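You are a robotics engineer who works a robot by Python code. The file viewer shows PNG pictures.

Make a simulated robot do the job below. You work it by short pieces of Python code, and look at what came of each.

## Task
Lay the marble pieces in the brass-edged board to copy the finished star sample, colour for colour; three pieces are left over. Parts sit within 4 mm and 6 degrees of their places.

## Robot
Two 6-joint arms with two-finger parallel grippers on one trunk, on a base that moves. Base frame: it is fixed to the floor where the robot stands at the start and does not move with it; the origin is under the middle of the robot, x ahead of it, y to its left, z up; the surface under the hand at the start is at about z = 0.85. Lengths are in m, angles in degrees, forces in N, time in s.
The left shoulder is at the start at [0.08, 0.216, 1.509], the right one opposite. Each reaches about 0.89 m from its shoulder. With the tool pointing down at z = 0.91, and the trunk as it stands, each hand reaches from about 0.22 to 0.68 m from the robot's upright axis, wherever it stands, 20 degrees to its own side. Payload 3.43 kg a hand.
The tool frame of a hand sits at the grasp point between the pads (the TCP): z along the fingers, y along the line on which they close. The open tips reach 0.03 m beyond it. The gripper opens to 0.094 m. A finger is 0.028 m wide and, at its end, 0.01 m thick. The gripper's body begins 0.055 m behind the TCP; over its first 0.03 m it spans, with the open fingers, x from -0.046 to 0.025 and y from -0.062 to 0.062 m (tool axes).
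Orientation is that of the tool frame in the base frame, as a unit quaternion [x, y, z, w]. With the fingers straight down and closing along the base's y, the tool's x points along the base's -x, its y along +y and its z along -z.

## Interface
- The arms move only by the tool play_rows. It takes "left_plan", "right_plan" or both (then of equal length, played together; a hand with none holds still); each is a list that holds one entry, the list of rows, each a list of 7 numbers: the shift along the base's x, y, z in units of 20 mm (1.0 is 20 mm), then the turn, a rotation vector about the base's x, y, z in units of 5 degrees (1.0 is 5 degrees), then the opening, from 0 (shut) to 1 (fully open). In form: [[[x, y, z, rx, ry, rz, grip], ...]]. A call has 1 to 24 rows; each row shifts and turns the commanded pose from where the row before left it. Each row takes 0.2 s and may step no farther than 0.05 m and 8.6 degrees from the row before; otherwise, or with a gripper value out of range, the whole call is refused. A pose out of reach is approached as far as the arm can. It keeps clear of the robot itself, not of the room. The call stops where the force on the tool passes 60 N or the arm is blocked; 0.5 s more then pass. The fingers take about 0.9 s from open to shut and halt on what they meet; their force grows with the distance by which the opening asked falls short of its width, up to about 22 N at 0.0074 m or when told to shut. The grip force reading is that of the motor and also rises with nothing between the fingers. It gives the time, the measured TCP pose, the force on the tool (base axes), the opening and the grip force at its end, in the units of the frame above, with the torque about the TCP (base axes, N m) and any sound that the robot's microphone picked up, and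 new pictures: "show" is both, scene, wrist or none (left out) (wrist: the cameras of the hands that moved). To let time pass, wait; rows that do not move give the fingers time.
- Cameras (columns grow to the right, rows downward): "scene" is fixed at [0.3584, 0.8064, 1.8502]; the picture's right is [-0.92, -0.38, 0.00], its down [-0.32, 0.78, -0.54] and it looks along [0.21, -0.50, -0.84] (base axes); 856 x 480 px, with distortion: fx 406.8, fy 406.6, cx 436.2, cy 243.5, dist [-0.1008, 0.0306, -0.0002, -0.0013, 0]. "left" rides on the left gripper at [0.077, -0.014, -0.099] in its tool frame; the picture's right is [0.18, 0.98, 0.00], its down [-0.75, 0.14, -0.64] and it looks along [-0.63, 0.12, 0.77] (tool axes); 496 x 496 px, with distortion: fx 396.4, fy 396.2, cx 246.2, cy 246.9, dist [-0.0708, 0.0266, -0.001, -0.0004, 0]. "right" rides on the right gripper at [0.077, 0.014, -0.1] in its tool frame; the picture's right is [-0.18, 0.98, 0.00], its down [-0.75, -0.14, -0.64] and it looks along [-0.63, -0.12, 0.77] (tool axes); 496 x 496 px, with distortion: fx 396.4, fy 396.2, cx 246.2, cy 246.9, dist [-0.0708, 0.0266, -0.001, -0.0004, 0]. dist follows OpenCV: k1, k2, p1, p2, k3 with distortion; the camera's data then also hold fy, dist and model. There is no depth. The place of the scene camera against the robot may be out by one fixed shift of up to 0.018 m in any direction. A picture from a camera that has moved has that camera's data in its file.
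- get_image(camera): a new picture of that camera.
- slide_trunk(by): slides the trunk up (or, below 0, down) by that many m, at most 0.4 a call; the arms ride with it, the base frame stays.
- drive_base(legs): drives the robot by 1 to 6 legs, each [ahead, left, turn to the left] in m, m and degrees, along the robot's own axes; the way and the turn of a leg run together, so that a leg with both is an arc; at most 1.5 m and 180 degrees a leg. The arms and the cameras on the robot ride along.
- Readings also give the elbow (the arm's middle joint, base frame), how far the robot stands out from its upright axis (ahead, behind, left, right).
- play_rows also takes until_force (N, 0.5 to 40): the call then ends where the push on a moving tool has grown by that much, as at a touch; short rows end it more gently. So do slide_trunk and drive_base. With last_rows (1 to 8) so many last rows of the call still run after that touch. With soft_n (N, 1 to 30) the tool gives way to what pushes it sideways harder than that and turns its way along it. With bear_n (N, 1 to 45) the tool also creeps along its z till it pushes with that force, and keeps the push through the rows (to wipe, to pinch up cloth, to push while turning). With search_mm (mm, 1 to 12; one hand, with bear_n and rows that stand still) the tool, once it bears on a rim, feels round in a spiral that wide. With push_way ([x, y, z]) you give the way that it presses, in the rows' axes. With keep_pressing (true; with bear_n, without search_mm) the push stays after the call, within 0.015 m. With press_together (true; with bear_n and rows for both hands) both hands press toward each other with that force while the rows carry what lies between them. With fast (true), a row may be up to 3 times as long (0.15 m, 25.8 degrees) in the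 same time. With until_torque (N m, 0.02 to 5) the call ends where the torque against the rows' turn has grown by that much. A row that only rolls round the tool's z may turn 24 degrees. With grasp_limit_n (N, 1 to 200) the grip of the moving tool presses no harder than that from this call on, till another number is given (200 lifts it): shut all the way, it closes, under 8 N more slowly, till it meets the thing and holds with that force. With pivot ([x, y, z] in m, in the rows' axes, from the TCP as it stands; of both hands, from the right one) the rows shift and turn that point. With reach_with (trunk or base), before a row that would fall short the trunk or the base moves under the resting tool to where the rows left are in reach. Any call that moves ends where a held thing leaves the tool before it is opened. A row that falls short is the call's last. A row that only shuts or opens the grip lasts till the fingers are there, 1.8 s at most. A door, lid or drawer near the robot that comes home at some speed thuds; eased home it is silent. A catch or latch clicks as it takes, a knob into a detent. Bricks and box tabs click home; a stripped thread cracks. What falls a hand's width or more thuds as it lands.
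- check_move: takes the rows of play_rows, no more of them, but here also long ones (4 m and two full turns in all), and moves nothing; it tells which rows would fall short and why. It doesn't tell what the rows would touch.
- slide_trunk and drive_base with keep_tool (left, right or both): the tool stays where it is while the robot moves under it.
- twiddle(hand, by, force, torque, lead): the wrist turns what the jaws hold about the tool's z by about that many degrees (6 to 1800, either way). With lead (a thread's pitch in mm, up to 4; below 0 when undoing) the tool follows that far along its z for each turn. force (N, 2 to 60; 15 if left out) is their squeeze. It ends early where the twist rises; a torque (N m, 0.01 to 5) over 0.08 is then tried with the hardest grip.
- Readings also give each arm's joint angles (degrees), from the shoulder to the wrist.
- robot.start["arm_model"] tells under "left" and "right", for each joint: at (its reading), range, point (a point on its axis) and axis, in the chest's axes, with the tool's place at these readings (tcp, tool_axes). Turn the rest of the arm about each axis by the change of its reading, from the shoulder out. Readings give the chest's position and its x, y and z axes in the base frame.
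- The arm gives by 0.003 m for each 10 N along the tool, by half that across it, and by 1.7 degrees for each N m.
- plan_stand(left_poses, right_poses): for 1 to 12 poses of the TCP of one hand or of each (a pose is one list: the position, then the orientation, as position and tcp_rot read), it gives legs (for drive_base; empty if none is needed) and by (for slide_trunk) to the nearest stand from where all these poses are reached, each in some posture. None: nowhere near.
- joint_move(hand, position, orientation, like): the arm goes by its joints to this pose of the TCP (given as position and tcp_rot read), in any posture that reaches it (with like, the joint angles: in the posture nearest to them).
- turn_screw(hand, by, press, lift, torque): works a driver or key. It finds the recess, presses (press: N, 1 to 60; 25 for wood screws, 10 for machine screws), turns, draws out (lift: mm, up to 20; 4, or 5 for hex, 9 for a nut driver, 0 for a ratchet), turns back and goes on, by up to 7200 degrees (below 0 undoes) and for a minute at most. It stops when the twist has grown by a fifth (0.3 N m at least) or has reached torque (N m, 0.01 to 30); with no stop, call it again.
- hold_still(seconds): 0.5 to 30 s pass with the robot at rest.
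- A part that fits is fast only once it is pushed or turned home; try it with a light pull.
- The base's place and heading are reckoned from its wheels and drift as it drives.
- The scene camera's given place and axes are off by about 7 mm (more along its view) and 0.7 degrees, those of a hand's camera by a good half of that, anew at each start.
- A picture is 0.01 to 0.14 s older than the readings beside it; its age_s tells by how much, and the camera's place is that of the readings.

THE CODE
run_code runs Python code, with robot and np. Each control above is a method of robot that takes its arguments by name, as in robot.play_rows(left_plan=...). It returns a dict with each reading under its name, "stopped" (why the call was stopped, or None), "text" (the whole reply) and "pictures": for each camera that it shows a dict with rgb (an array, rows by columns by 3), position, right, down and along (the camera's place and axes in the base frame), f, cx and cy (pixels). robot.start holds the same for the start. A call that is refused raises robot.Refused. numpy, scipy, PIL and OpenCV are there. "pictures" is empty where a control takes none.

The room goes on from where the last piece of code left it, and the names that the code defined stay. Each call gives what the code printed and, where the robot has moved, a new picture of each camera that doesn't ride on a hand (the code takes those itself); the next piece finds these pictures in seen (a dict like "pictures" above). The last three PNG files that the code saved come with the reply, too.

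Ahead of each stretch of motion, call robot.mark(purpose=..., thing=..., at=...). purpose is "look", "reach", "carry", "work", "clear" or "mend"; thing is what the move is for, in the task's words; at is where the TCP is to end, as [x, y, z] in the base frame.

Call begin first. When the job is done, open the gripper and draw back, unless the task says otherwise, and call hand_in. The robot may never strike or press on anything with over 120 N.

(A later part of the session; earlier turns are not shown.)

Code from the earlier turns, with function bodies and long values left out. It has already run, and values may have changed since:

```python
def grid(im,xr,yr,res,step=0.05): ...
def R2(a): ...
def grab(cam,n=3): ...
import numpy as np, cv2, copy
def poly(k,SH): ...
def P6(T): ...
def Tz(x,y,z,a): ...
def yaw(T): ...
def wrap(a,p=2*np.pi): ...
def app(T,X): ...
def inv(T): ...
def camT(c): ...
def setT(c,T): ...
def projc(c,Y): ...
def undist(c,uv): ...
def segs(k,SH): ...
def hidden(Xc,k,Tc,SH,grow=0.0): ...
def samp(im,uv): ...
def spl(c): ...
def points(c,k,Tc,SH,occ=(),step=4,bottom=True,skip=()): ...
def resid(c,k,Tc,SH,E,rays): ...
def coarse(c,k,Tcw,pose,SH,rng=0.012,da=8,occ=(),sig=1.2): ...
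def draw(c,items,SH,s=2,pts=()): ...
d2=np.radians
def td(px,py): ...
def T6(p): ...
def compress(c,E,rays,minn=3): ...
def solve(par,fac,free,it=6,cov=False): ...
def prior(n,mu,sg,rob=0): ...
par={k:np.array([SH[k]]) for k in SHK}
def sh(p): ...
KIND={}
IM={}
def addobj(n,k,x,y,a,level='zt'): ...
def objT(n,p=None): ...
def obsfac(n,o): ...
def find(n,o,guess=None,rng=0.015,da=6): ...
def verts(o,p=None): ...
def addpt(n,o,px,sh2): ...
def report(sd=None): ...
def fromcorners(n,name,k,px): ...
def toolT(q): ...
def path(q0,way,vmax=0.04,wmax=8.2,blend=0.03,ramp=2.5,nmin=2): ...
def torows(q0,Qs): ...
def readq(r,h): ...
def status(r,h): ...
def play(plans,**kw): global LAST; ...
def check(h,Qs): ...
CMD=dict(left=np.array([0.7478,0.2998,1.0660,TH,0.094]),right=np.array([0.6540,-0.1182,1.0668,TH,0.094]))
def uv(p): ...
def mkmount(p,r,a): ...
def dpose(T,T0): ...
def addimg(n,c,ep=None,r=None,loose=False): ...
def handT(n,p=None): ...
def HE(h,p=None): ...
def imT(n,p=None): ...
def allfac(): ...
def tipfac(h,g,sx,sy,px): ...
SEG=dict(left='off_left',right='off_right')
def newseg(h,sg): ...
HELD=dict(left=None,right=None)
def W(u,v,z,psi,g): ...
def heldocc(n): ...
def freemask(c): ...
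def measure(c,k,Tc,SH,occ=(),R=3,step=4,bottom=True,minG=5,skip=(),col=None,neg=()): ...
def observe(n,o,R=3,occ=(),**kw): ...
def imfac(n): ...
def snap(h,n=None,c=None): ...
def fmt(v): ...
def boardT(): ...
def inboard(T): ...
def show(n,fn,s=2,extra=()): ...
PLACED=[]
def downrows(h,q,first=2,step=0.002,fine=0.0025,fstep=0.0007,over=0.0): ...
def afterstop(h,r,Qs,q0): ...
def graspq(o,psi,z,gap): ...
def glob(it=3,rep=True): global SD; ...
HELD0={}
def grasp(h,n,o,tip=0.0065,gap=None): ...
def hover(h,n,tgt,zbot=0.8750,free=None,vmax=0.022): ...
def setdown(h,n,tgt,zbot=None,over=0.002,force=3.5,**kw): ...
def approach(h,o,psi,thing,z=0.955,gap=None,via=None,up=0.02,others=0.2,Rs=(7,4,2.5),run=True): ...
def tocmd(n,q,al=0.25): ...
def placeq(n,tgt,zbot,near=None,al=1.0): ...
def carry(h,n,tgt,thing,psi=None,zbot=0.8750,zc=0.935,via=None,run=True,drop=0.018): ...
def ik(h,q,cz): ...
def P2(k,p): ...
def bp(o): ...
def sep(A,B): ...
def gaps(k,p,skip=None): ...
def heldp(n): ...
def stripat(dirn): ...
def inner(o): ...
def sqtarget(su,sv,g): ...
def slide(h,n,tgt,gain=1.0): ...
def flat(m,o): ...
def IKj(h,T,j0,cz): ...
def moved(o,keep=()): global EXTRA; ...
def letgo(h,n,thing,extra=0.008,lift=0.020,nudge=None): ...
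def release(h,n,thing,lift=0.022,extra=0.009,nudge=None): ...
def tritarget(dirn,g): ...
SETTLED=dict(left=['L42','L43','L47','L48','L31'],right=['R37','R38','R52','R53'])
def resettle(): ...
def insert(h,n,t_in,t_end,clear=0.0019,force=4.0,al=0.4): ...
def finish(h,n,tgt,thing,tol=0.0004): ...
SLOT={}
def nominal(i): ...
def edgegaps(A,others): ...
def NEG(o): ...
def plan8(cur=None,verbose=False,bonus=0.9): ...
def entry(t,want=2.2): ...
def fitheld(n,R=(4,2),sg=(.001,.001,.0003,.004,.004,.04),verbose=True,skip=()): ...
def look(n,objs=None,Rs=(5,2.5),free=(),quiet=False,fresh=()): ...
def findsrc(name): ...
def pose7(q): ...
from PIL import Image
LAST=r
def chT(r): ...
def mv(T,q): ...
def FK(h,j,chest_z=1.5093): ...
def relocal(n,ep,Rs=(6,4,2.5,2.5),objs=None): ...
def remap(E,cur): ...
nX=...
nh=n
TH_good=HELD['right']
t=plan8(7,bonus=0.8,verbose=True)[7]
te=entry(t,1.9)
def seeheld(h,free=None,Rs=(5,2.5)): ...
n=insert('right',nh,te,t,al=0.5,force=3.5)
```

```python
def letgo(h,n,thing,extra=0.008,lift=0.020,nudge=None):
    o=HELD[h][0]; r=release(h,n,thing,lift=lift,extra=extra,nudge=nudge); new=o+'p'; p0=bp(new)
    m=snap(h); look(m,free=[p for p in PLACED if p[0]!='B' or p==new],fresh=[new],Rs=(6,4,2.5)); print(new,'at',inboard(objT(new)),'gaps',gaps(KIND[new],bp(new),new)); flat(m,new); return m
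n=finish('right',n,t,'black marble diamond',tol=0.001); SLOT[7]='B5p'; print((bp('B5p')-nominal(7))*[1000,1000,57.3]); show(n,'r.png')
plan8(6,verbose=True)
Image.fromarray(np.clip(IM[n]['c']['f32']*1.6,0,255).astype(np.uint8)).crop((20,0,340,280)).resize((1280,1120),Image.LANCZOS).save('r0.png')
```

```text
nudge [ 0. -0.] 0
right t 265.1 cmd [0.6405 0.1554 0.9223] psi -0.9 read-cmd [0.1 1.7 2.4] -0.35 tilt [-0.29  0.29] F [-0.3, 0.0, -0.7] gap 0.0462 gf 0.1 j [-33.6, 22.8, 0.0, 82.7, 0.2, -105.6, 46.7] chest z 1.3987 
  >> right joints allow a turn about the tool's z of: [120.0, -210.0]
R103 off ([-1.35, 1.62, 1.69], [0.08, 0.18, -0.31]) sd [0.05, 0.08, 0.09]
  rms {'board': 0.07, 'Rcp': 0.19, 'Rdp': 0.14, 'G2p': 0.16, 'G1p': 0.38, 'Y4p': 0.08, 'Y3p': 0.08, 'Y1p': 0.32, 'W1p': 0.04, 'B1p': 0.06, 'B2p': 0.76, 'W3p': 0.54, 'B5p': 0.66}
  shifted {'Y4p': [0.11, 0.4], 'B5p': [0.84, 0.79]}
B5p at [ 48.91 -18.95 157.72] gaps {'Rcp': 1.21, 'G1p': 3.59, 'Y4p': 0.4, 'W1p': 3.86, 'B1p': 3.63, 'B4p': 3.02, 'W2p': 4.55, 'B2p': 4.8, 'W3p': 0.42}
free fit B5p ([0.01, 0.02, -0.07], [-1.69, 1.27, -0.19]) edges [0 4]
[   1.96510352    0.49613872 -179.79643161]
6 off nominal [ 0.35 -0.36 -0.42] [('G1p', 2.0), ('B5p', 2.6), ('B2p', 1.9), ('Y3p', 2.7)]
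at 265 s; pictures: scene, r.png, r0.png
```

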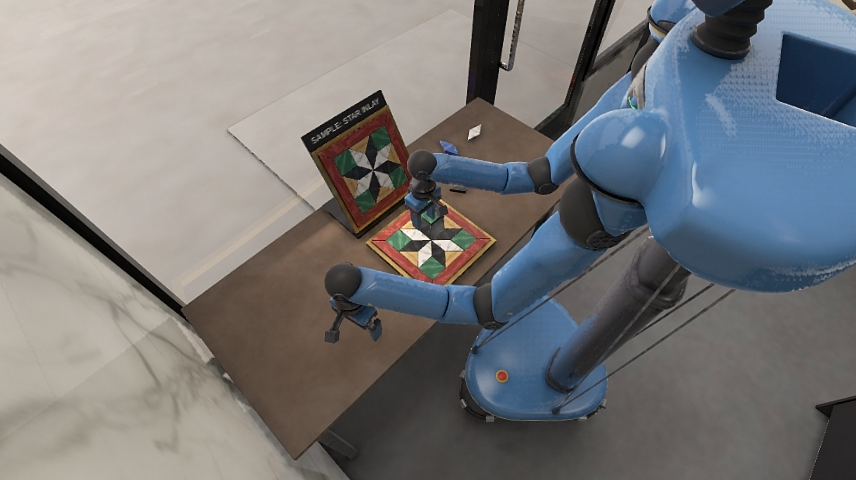

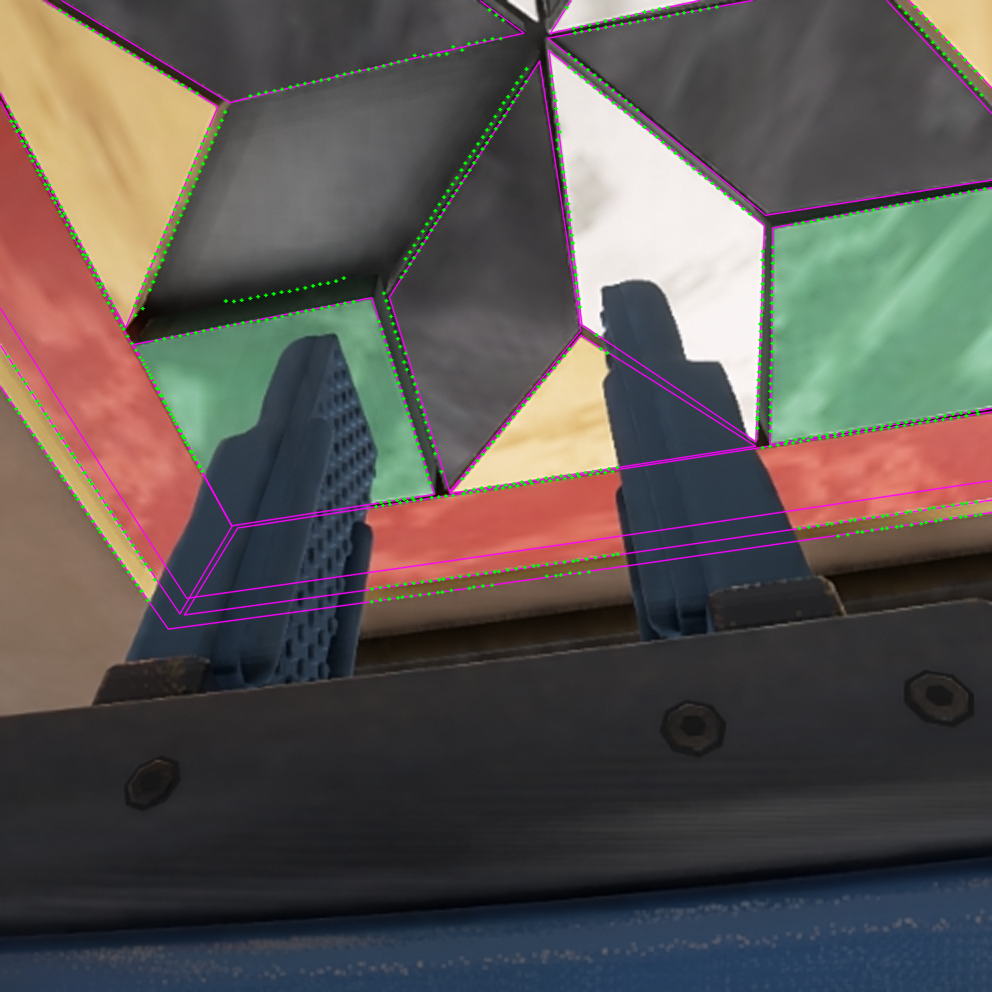

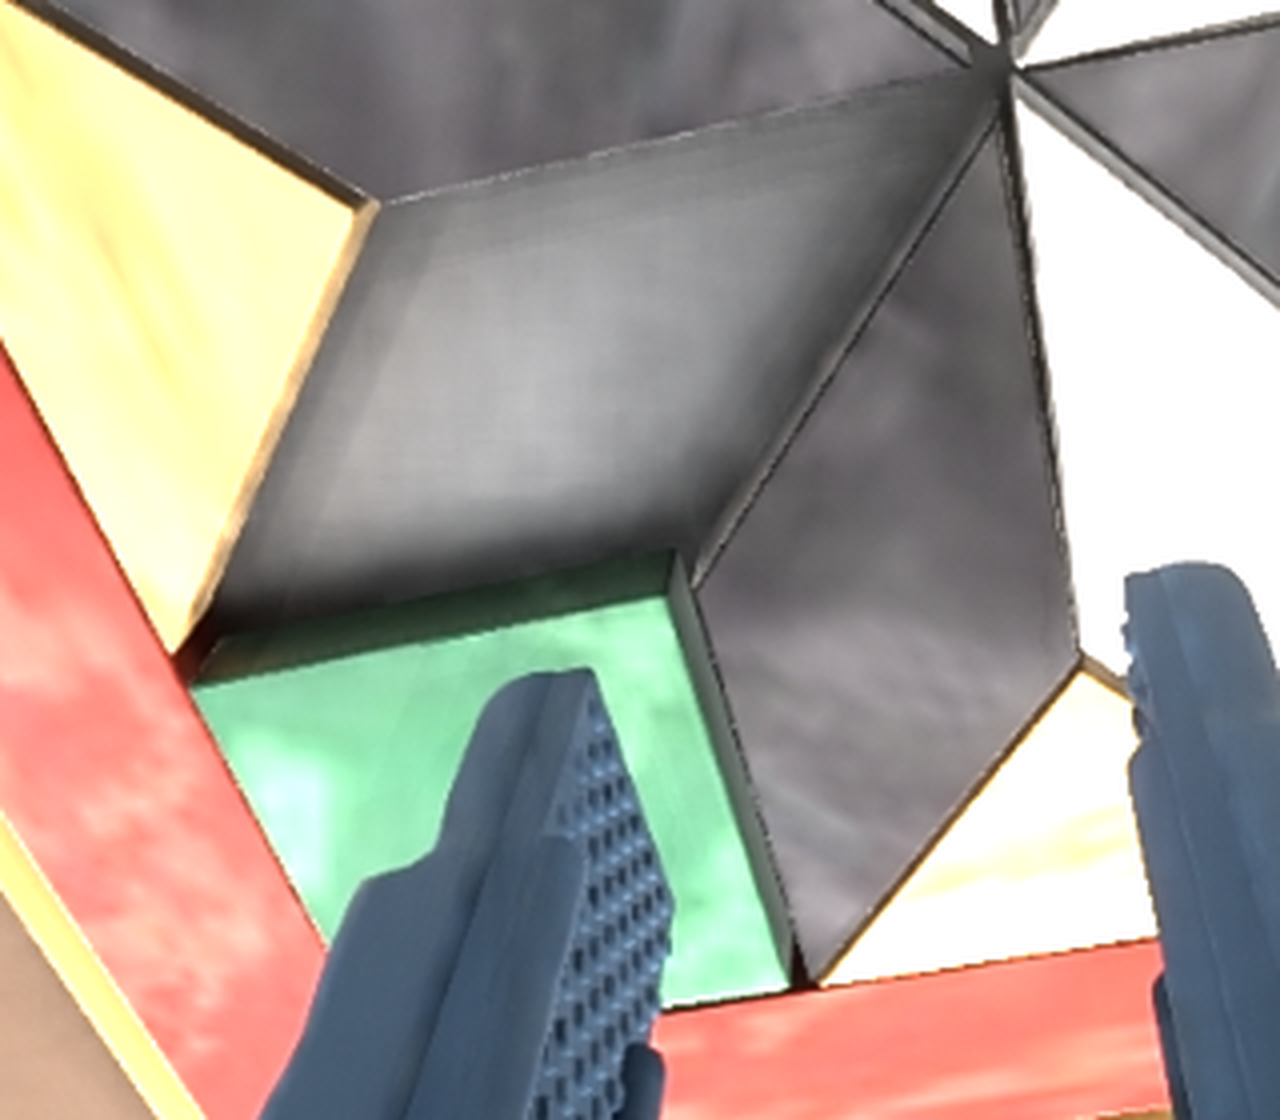

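```python
n103=n
def unp(n,px,z=None):
    c=IM[n]['c']; T=imT(n); z=z or par['zf'][0]+par['t'][0]
    r=np.atleast_2d(undist(c,np.array(px,float))); 
    if r.shape[1]==2: r=np.c_[r,np.ones(len(r))]
    d=r@T[:3,:3].T; X=T[:3,3]+d*((z-T[2,3])/d[:,2])[:,None]
    return np.array([uv(x[:2]) for x in X])*1000
Z=lambda P:np.array(P)/4+[20-.5,-.5]
pts={'B5p':[(1000,112),(697,595),(818,982),(1078,655)],'B2p':[(380,205),(975,68)],'Y3p':[(355,212),(175,652)],'G1p':[(195,690),(668,597)]}
for o,P in pts.items():
    Q=unp(n,Z(P)); M=P2(KIND[o],bp(o))*1000
    print(o,[(q.round(1).tolist(),(q-M[np.linalg.norm(M-q,axis=1).argmin()]).round(1).tolist()) for q in Q])
t=plan8(6,verbose=True)[6]; print(P2('D',t)*1000)
```

```text
B5p [([2.8, -0.2], [-0.8, 0.2]), ([41.2, -37.9], [0.0, -0.2]), ([94.0, -37.6], [-0.2, -0.1]), ([55.8, -0.5], [-0.8, -0.3])]
B2p [([-0.9, -55.2], [-0.0, 0.1]), ([-1.0, -1.7], [0.2, 0.6])]
Y3p [([-0.8, -57.6], [-0.1, -0.0]), ([36.1, -94.2], [-0.4, 0.6])]
G1p [([40.8, -94.3], [0.3, 0.8]), ([40.9, -40.9], [0.3, 0.4])]
6 off nominal [ 0.35 -0.36 -0.42] [('G1p', 2.0), ('B5p', 2.6), ('B2p', 1.9), ('Y3p', 2.7)]
[[ 38.21887393 -92.70540026]
 [ 38.60453997 -39.67340798]
 [  1.37796568  -1.90141954]
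 [  0.99229964 -54.93341182]]
at 265 s; pictures: none, as the robot has not moved
```

```python
t6=np.array([0.0199,-0.04745,nominal(6)[2]-d2(0.25)])
par[SEG['right']]=np.mean([par['i_'+m] for m in SETTLED['right']],0); print(fmt(par[SEG['right']]))
for m in IM: IM[m]['obs'].pop('W4',None)
nX=approach('right','W4',79,'white marble diamond',z=0.915,up=0,others=0.1,via=[W(0.10,-0.21,0.926,34,0.053)],Rs=(9,5,2.5))
show(nX,'r.png'); print(bp('W4')*[1,1,57.3],'fk',fmt(IM[nX]['fk']),[fmt(x) for x in IM[nX]['reads']])
```

```text
([-1.96, 1.7, 1.4], [-0.0, 0.15, -0.27])
14 rows; psi 79.0; every row is in reach
right t 268.4 cmd [ 0.6301 -0.3098  0.915 ] psi 78.5 read-cmd [-2.5  2.5  1.4] -0.29 tilt [-0.31  0.09] F [-0.4, 0.2, -0.4] gap 0.0531 gf 0.0 j [21.6, 26.1, 0.0, 76.0, 0.0, -102.3, -87.9] chest z 1.3987 
  >> right joints allow a turn about the tool's z of: [260.0, -80.0]
R104 off ([-3.18, 1.07, -0.22], [0.07, 0.22, -0.32]) sd [0.41, 0.41, 0.2]
  rms {'W4': 0.16}
[  0.21715092  -0.45557236 101.6925908 ] fk ([-4.0, 0.47, 0.2], [0.1, 0.16, -0.33]) [([-2.82, 2.01, 0.94], [0.04, 0.32, -0.35]), ([-2.53, 2.46, 1.4], [0.09, 0.31, -0.29])]
at 268 s; pictures: scene, r.png
```

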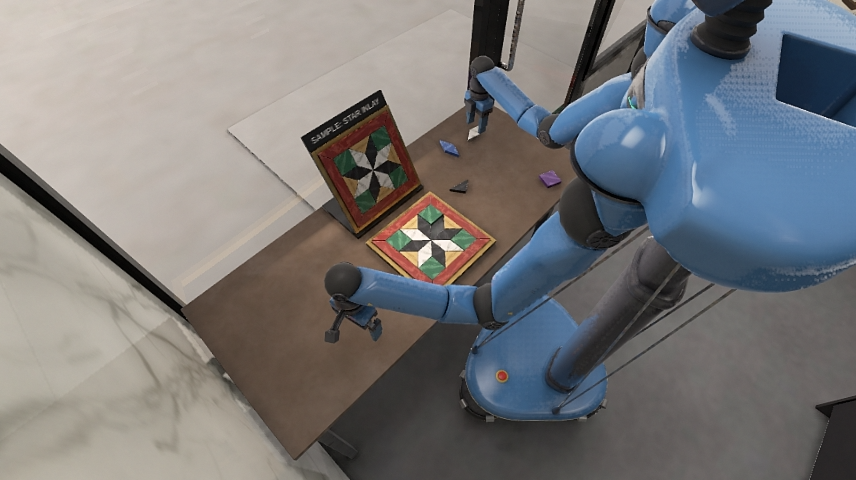

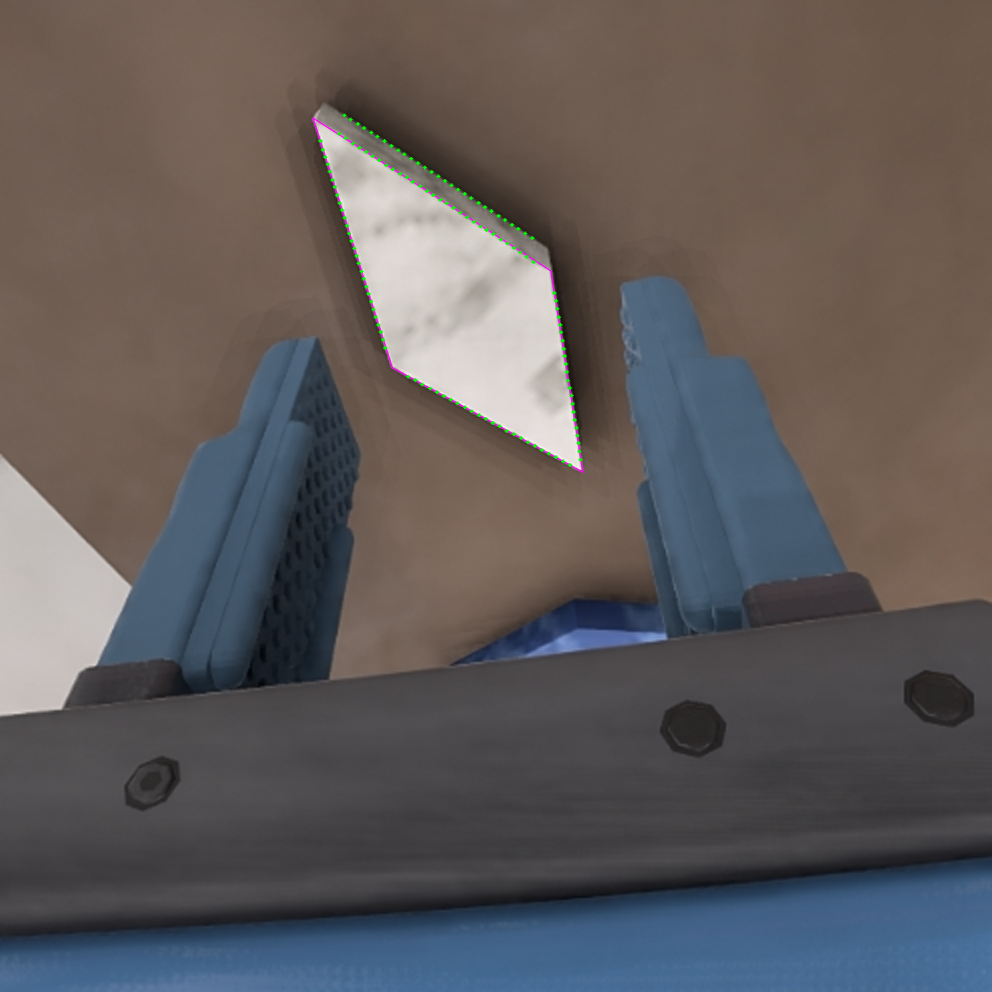

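```python
n=grasp('right',nX,'W4',tip=0.0079); assert abs(LAST['right_finger_gap']-0.0371)<0.0012
ng=n; show(n,'r0.png'); print(fmt(par['i_'+n]))
n=carry('right',n,t6,'white marble diamond',psi=90,zc=0.925,zbot=0.8757); print(gaps('D',heldp(n))); show(n,'r.png')
print([fmt(x) for x in IM[n]['reads']],fmt(IM[n]['fk']))
```

```text
right t 270.2 cmd [ 0.6321 -0.3112  0.8865] psi 78.9 read-cmd [1.  2.9 0.2] -0.20 tilt [-0.25 -0.26] F [0.5, 0.3, -0.4] gap 0.0371 gf 21.9 j [21.5, 26.6, 0.0, 70.1, -0.2, -96.8, -88.4] chest z 1.3987 
  >> right joints allow a turn about the tool's z of: [260.0, -80.0]
held W4 moved ([0.33, -1.18, 0.17], [0.08, 0.08, 0.11]) size +0.12 edges [1 2 3] rms 0.23 | pos [  1.02  -0.06 -25.35] tilt [-0.12  0.06] yaw 22.52
([-1.57, 0.89, 0.07], [-0.14, 0.21, -0.19])
17 rows; psi 89.9; every row is in reach
right t 274.0 cmd [0.6029 0.1402 0.9111] psi 89.3 read-cmd [-1.1  2.5  0.3] -0.41 tilt [-0.41 -0.41] F [0.2, 0.9, -0.8] gap 0.0371 gf 22.2 j [-34.1, 16.0, 0.0, 90.6, -0.3, -107.1, -43.1] chest z 1.3987 
  >> right joints allow a turn about the tool's z of: [210.0, -120.0]
held W4 moved ([0.57, -1.38, 0.13], [0.11, 0.2, 0.21]) size -0.17 edges [1 2 3] rms 0.11 | pos [  1.32  -0.16 -25.39] tilt [-0.    0.08] yaw 22.62
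R106 off ([-2.63, 1.0, 0.68], [-0.41, 0.35, -0.29]) sd [0.07, 0.07, 0.08]
  rms {'board': 0.11, 'Rcp': 0.23, 'Rdp': 0.03, 'G3p': 0.09, 'G4p': 0.1, 'G1p': 0.18, 'Y4p': 0.04, 'Y3p': 0.05, 'Y2p': 0.05, 'B1p': 0.83, 'B4p': 0.25, 'W2p': 0.15, 'B2p': 0.19, 'W3p': 0.09, 'B5p': 1.55}
  shifted {'Y3p': [0.2, -0.25], 'W2p': [-0.27, -0.27]}
held at [ 19.51 -48.48 112.15] underside 0.8750 tilt [0.25 0.32] tips 0.8818
{'Rdp': 1.82, 'G1p': 2.5, 'Y3p': 1.72, 'W1p': 2.74, 'B1p': 3.84, 'B4p': 5.7, 'W2p': 4.75, 'B2p': 1.59, 'W3p': 4.29, 'B5p': 3.72}
[([-2.25, 2.85, 0.42], [-0.54, 0.5, -0.37]), ([-1.14, 2.52, 0.29], [-0.41, 0.41, -0.41])] ([-3.21, -0.02, -0.05], [-0.48, 0.32, -0.39])
at 274 s; pictures: scene, r0.png, r.png
```

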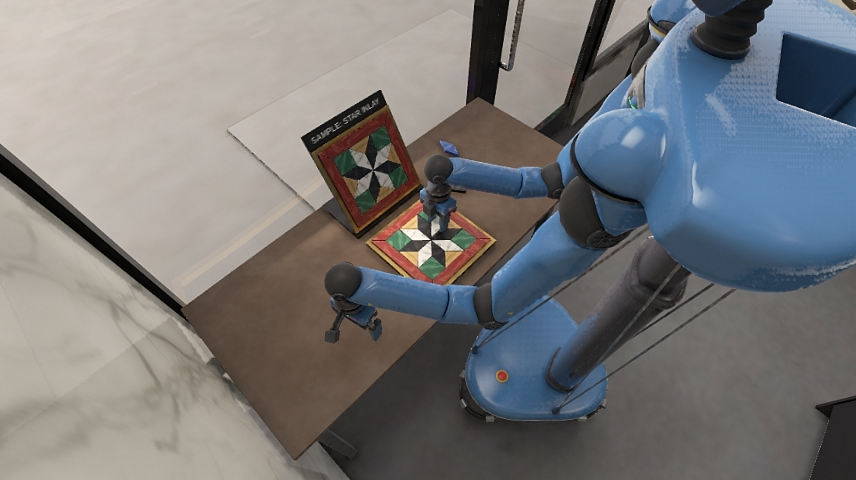

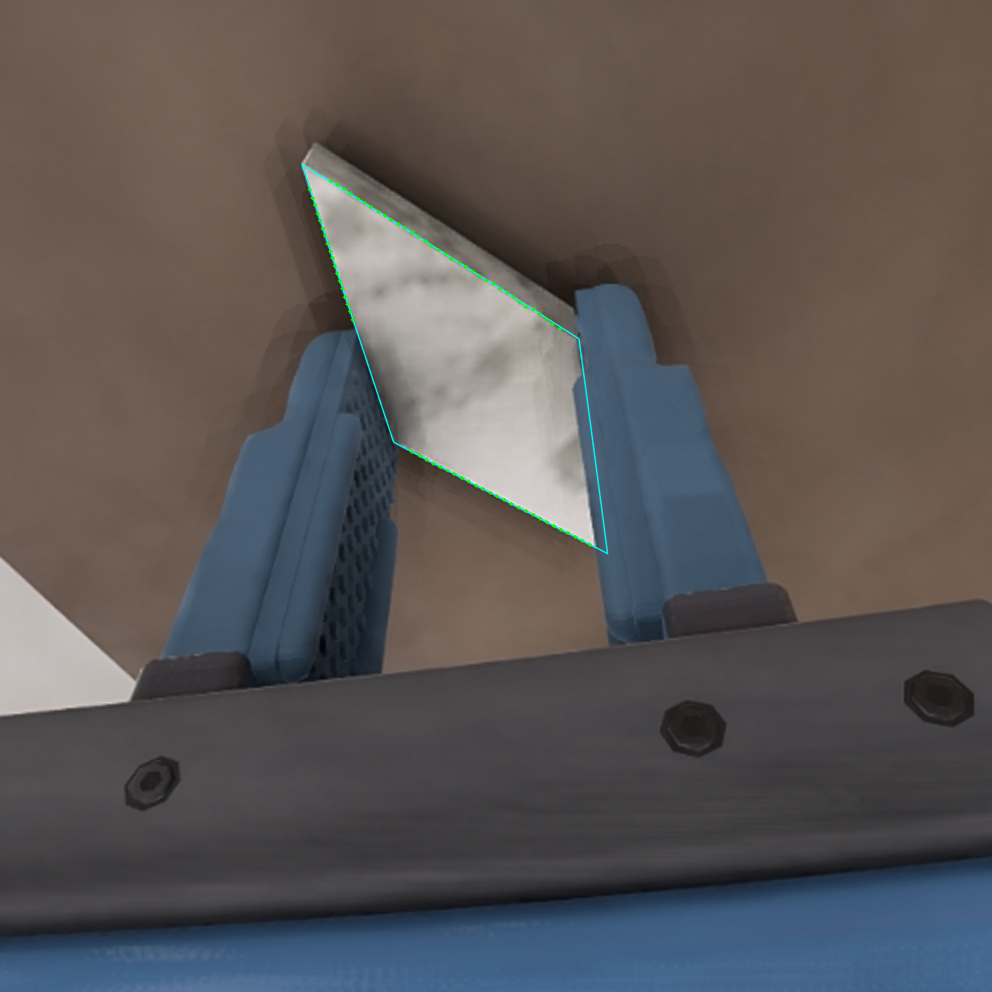

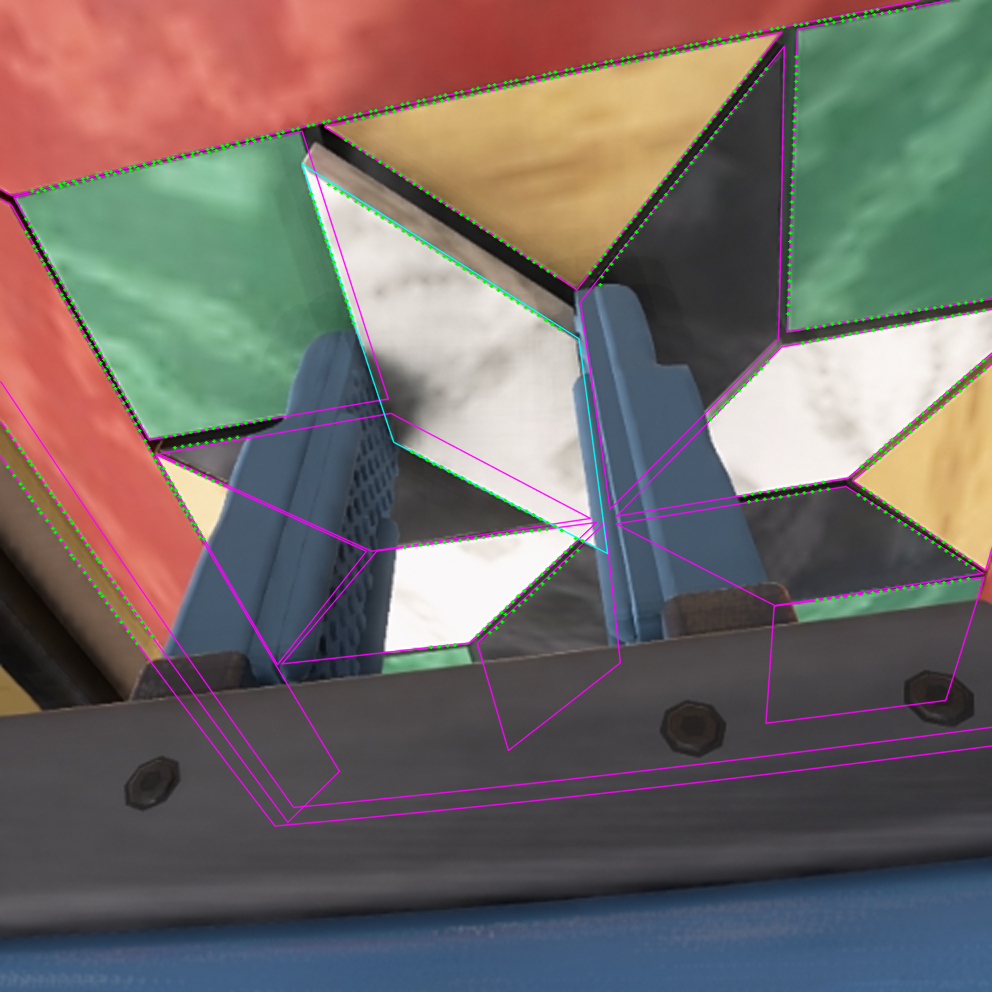

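```python
nh=n
n=insert('right',nh,t6,t6,al=0.5,force=3.5); show(n,'r0.png')
print(IM[n]['ok'], (t6-heldp(n))[:2]*1000)
if IM[n]['ok'] and np.linalg.norm((t6-heldp(n))[:2])<0.0016:
    n=finish('right',n,t6,'white marble diamond',tol=0.0016); SLOT[6]='W4p'; print((bp('W4p')-nominal(6))*[1000,1000,57.3]); show(n,'r.png')
```

```text
step mm (u,v,z) [0.3 0.8] -2.32 deg 0.10 underside to 0.8661
right t 275.9 cmd [0.6034 0.1406 0.9019] psi 89.4 read-cmd [-2.4  3.3  0.8] -0.42 tilt [-0.32 -0.35] F [0.7, 0.9, -0.5] gap 0.0371 gf 22.5 j [-34.2, 15.8, 0.0, 89.3, -0.3, -105.6, -43.0] chest z 1.3987 
  >> right joints allow a turn about the tool's z of: [210.0, -120.0]
held W4 moved ([0.54, -1.38, 0.13], [0.1, 0.22, 0.21]) size -0.17 edges [1 2 3] rms 0.11 | pos [  1.29  -0.17 -25.39] tilt [0.01 0.1 ] yaw 22.62
R107 off ([-2.72, 1.47, 1.07], [-0.4, 0.33, -0.38]) sd [0.07, 0.07, 0.07]
  rms {'board': 0.16, 'Rcp': 0.23, 'Rdp': 0.01, 'G4p': 0.11, 'G1p': 0.17, 'Y4p': 0.01, 'Y3p': 0.02, 'Y2p': 0.03, 'B1p': 0.86, 'B4p': 0.22, 'W2p': 0.13, 'B2p': 0.08, 'W3p': 0.04, 'B5p': 1.65}
held at [ 19.48 -47.49 112.16] underside 0.8662 tilt [0.23 0.31] tips 0.8730
gaps {'Rdp': 2.87, 'G1p': 2.54, 'Y3p': 2.44, 'W1p': 2.07, 'B1p': 3.1, 'B4p': 4.71, 'W2p': 4.09, 'B2p': 1.56, 'W3p': 3.23, 'B5p': 3.06}
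True [0.42474717 0.03977621]
nudge [0. 0.] 0
right t 277.5 cmd [0.6034 0.1406 0.9219] psi 89.4 read-cmd [-0.7  3.5 -0.7] -0.42 tilt [-0.32 -0.35] F [-0.1, 0.3, 0.1] gap 0.0449 gf 0.0 j [-34.2, 16.4, 0.0, 91.8, -0.3, -108.7, -43.0] chest z 1.3987 
  >> right joints allow a turn about the tool's z of: [210.0, -120.0]
R108 off ([-2.43, 1.63, -0.12], [-0.42, 0.29, -0.35]) sd [0.06, 0.07, 0.08]
  rms {'board': 0.26, 'Rcp': 0.17, 'Rap': 0.42, 'Rdp': 0.02, 'G3p': 0.09, 'G4p': 0.03, 'G2p': 0.07, 'G1p': 0.27, 'Y4p': 0.05, 'Y3p': 0.04, 'Y2p': 0.04, 'W1p': 0.04, 'B1p': 0.84, 'B4p': 0.18, 'W2p': 0.15, 'B2p': 0.11, 'W3p': 0.1, 'B5p': 0.95, 'W4p': 0.13}
  shifted {'W4p': [0.73, 0.41]}
W4p at [ 20.21 -47.07 112.26] gaps {'Rdp': 3.23, 'G1p': 2.0, 'Y3p': 3.24, 'W1p': 1.68, 'B1p': 3.28, 'B4p': 4.34, 'W2p': 4.31, 'B2p': 2.3, 'W3p': 2.89, 'B5p': 2.32}
free fit W4p ([-0.05, 0.01, 0.11], [0.57, -0.36, 0.1]) edges [0 1 2 3 5]
[   0.76106057   -0.12945219 -180.25418223]
at 278 s; pictures: scene, r0.png, r.png
```

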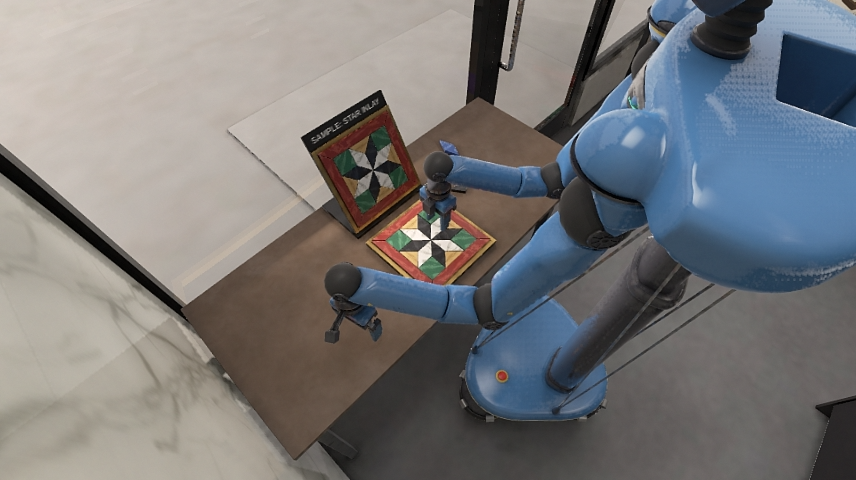

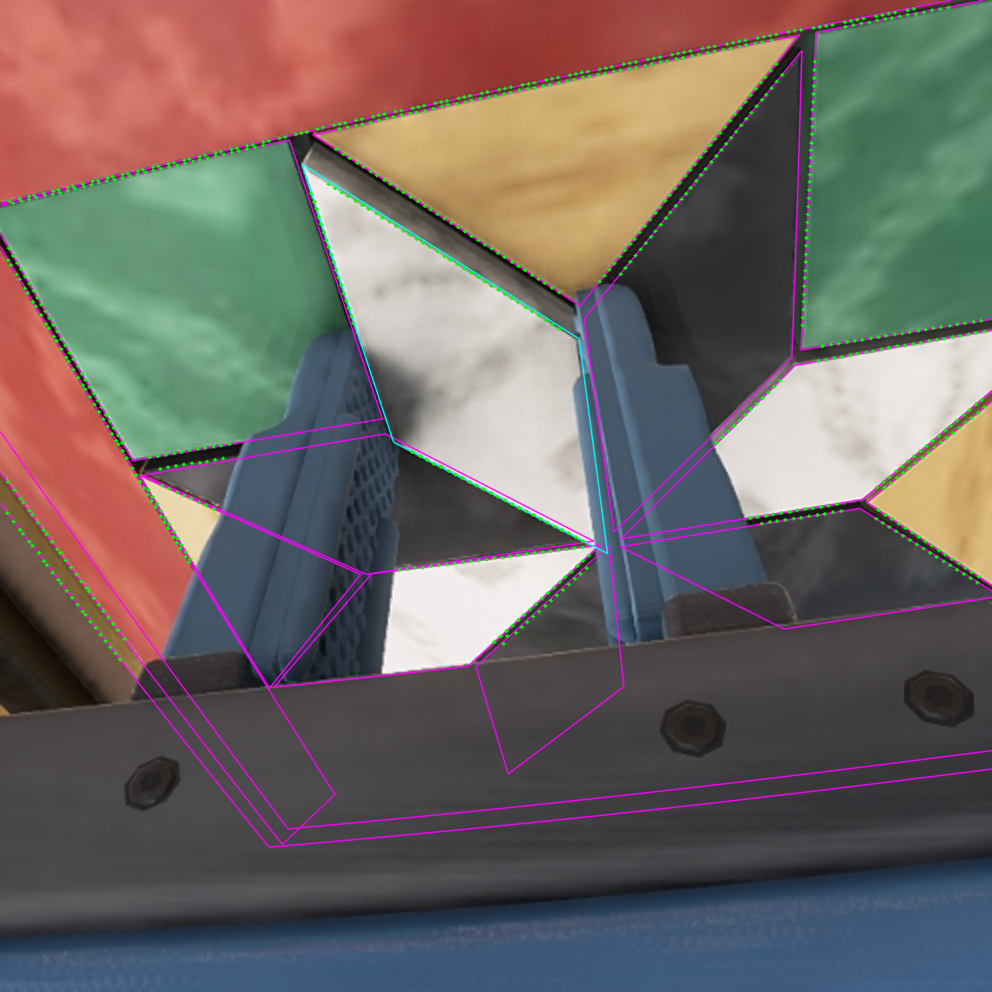

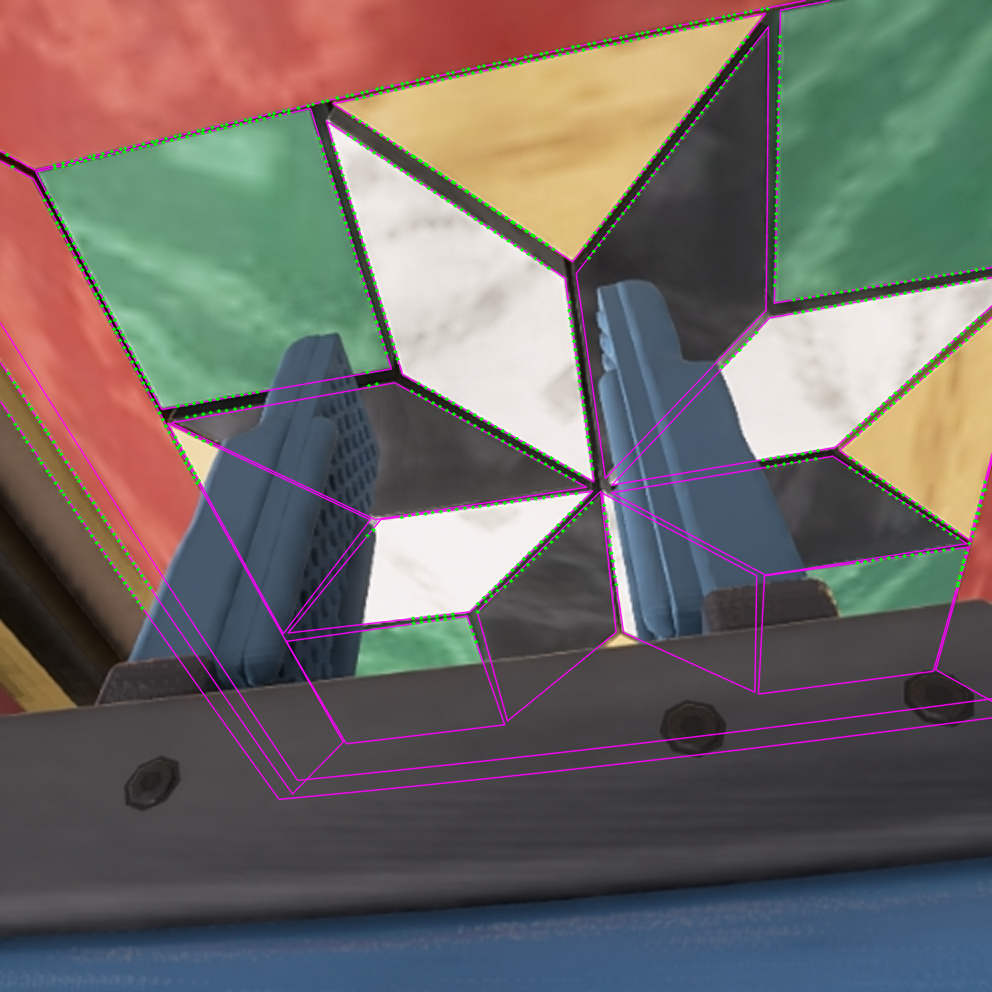

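```python
q0=CMD['right']; qe=W(0.05,-0.33,0.94,80,0.094)
Qs=path(q0,[W(0.025,-0.12,0.935,88,0.07),qe],blend=0.04,ramp=2); t=check('right',Qs); print(len(Qs),t)
if 'every row' in t:
    robot.mark(purpose='clear',thing='finished star inlay',at=[float(x) for x in qe[:3]])
    r=play({'right':Qs})
a=0.055; s=a*np.sqrt(.5); H=a+s
for o in PLACED:
    k=KIND[o]; p=bp(o); P=P2(k,p); cen=P.mean(0)
    if k=='D': i=[j for j in SLOT if SLOT[j]==o][0]; ref=nominal(i)[:2]; da=wrap(p[2]-nominal(i)[2],np.pi)
    elif k=='S': ref=np.sign(cen)*(H-a/2); da=wrap(p[2],np.pi/2)
    else:
        ax=np.abs(cen).argmax(); ref=np.zeros(2); ref[ax]=np.sign(cen[ax])*((H-s/3) if k=='T' else (H+0.135)/2); da=wrap(p[2],np.pi/2)
    print(o,k,(cen*1000).round(1),'off mm',((cen-ref)*1000).round(1),'%.1f'%(np.linalg.norm(cen-ref)*1000),'deg %.1f'%np.degrees(da))
print({k:v for k,v in sh(par).items()})
```

```text
10 right hand would fall short: row 7 (row 7: joint 5 at its end (1 is at the shoulder); short by 0.036 m and 1.0 degrees; the last pose is in reach with the trunk moved by 0.05 m; with reach_with the robot looks for a place from which the rows are in reach)
Rcp R [110.   -0.6] off mm [-4.5 -0.6] 4.5 deg 0.1
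Rbp R [  0.9 108.8] off mm [ 0.9 -5.6] 5.7 deg -0.1
Rap R [-108.6   -0.6] off mm [ 5.9 -0.6] 5.9 deg 0.1
Rdp R [   1.2 -110.1] off mm [1.2 4.3] 4.5 deg 0.2
G3p S [-66.9  66.5] off mm [-0.5  0.1] 0.5 deg -0.2
G4p S [-67.  -68.3] off mm [-0.6 -1.9] 2.0 deg 0.0
G2p S [68.2 66.7] off mm [1.8 0.3] 1.8 deg 0.8
G1p S [ 67.8 -68.2] off mm [ 1.4 -1.8] 2.3 deg -0.1
Y4p T [82.7 -0.4] off mm [ 1.8 -0.4] 1.8 deg -0.0
Y3p T [ -0.5 -82.6] off mm [-0.5 -1.7] 1.8 deg 0.1
Y2p T [-81.4   0.1] off mm [-0.5  0.1] 0.5 deg 0.1
Y1p T [ 0.  80.8] off mm [ 0.  -0.1] 0.1 deg -0.5
W1p D [-19.3  47.1] off mm [0.1 0.2] 0.2 deg 0.8
B1p D [20.  46.4] off mm [ 0.5 -0.5] 0.7 deg -1.1
B4p D [-47.8  20.4] off mm [-0.8  1. ] 1.3 deg 1.1
W2p D [-47.4 -19.6] off mm [-0.4 -0.1] 0.5 deg 1.2
B2p D [-19.7 -47.7] off mm [-0.2 -0.7] 0.7 deg 0.4
W3p D [47.9 19. ] off mm [ 1.  -0.5] 1.1 deg -1.2
B5p D [ 48.9 -18.9] off mm [2.  0.5] 2.0 deg 0.2
W4p D [ 20.2 -47.1] off mm [ 0.8 -0.1] 0.8 deg -0.2
{'Wd': np.float64(0.03750027295734714), 'Ws': np.float64(0.05379361253575076), 'Ht': np.float64(0.0372), 'Wr': np.float64(0.0287629137256059), 'Lr': np.float64(0.244372148704462), 't': np.float64(0.01144667116773328), 'Si': np.float64(0.12465028614545197), 'So': np.float64(0.13651760073416858), 'hb': np.float64(0.004133064670452544)}
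at 278 s; pictures: scene
```

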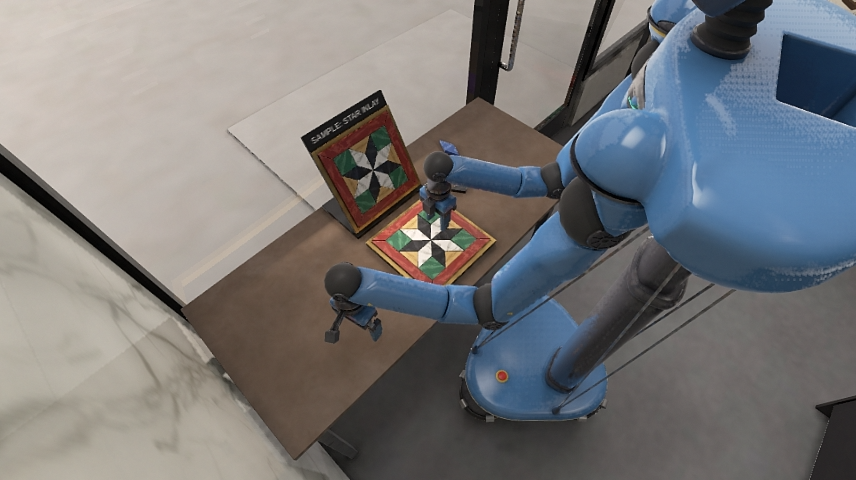

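```python
q0=CMD['right']; qe=W(0.16,-0.36,0.955,80,0.094)
Qs=path(q0,[W(0.075,-0.20,0.93,86,0.075),qe],blend=0.05,ramp=2); t=check('right',Qs); print(len(Qs),t)
if 'every row' in t:
    robot.mark(purpose='clear',thing='finished star inlay',at=[float(x) for x in qe[:3]])
    r=play({'right':Qs})
for o in PLACED[:4]:
    cen=P2('R',bp(o)).mean(0); ax=np.abs(cen).argmax(); ref=np.zeros(2); ref[ax]=np.sign(cen[ax])*(H+0.015)
    print(o,'off mm',((cen-ref)*1000).round(1),'%.1f'%(np.linalg.norm(cen-ref)*1000))
c=grab('scene',8)
im=Image.fromarray(c['rgb']); im.crop((280,80,580,300)).resize((1500,1100),Image.LANCZOS).save('sc.png')
c0=IM['S0']['c']; Image.fromarray(c0['rgb']).crop((280,80,580,300)).resize((1500,1100),Image.LANCZOS).save('sc0.png')
```

```text
11 every row is in reach
right t 280.0 cmd [ 0.613  -0.1996  0.955 ] psi 79.4 read-cmd [-1.7  1.9  2.4] -0.17 tilt [ 0.01 -0.26] F [0.0, 0.2, -0.2] gap 0.0933 gf 0.3 j [10.4, 17.3, 0.0, 97.2, -0.2, -114.4, -77.9] chest z 1.3987 
  >> right joints allow a turn about the tool's z of: [250.0, -90.0]
Rcp off mm [ 1.1 -0.6] 1.2
Rbp off mm [ 0.9 -0.1] 0.9
Rap off mm [ 0.3 -0.6] 0.7
Rdp off mm [ 1.2 -1.3] 1.7
at 280 s; pictures: scene, sc.png, sc0.png
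```

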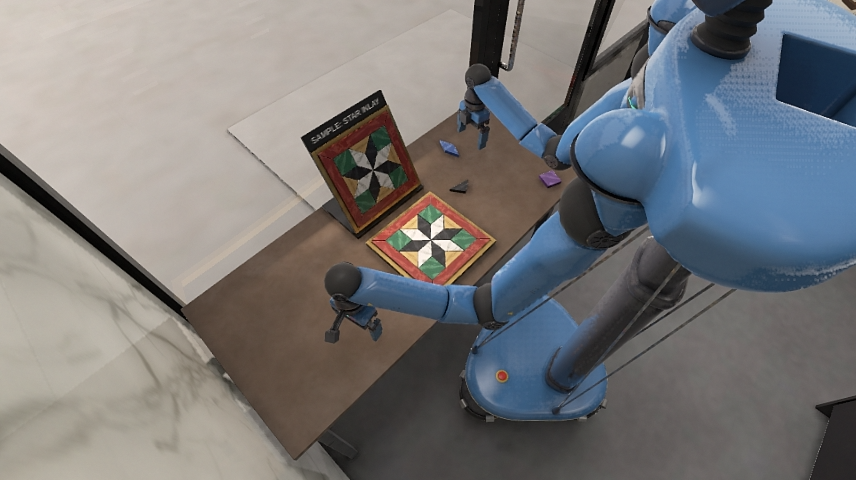

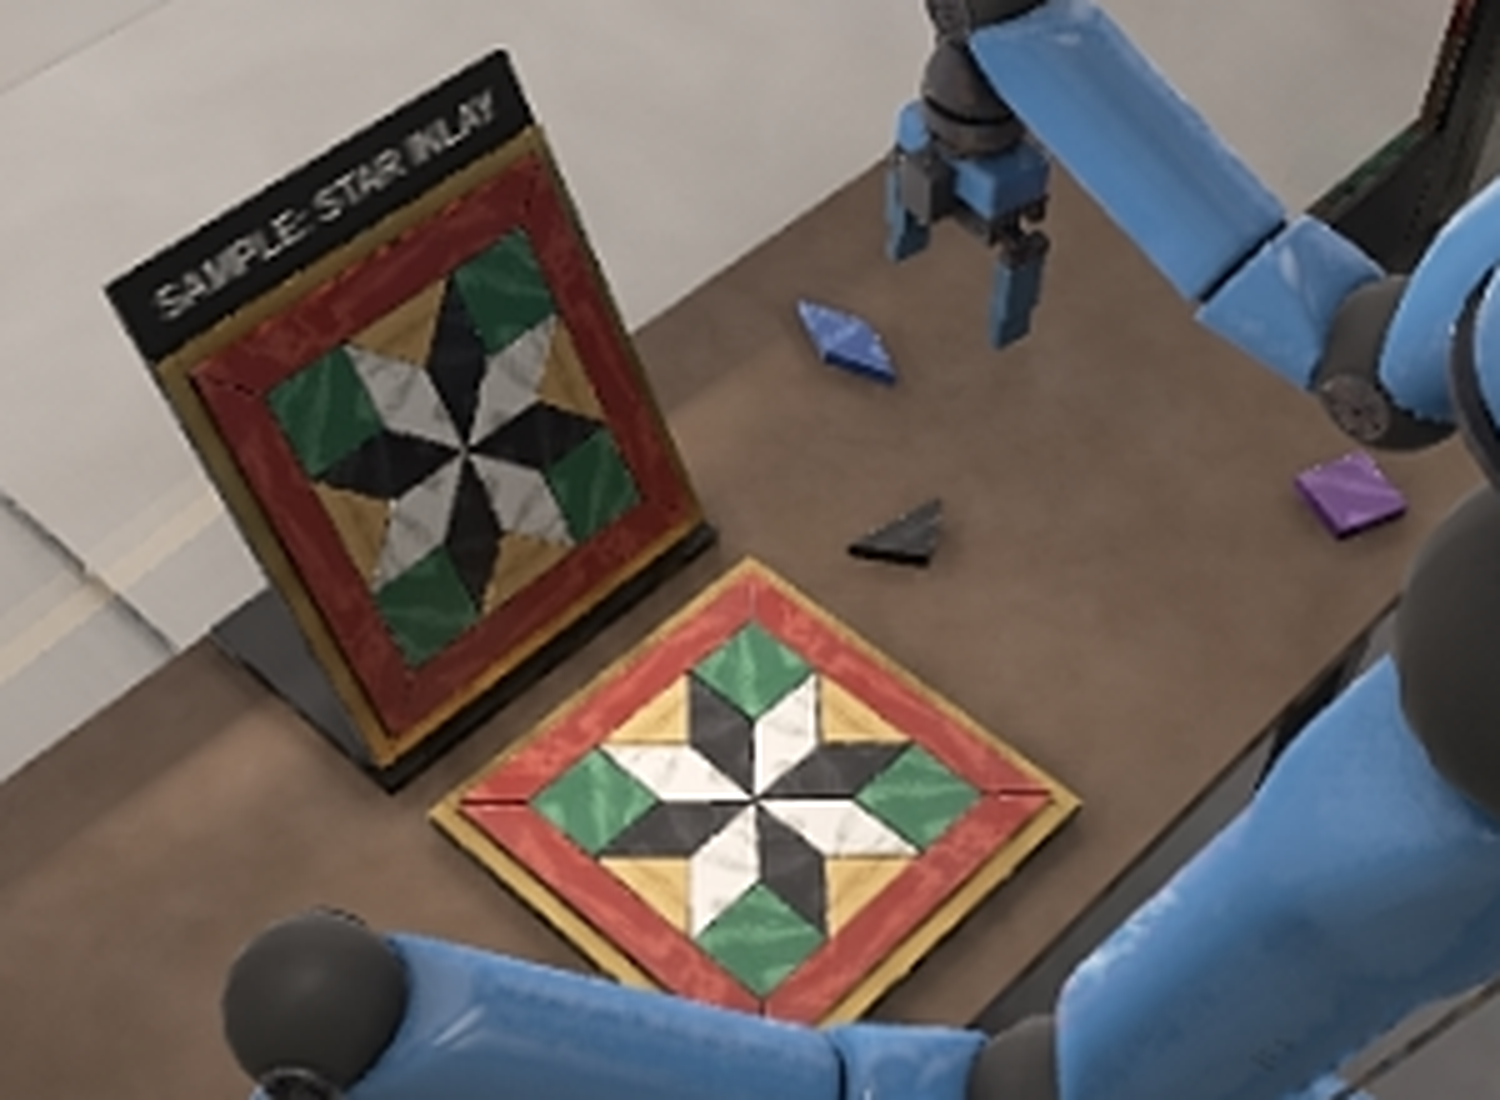

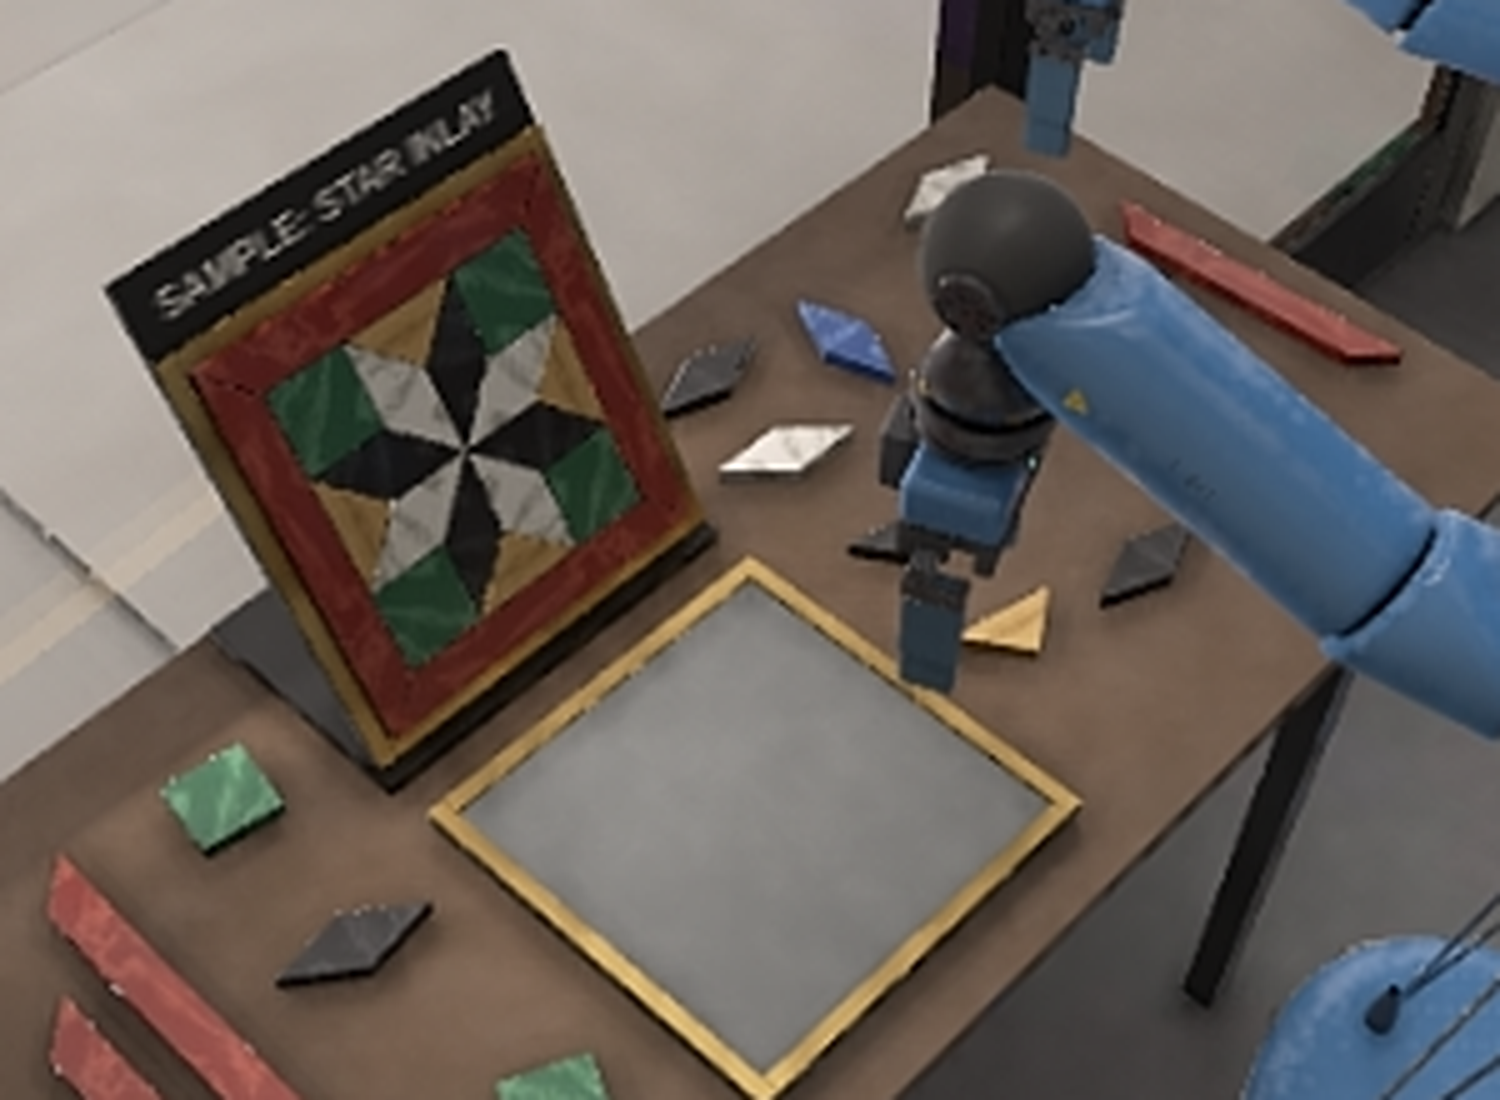

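Request:
hand_in()

```text
Handed in.
```

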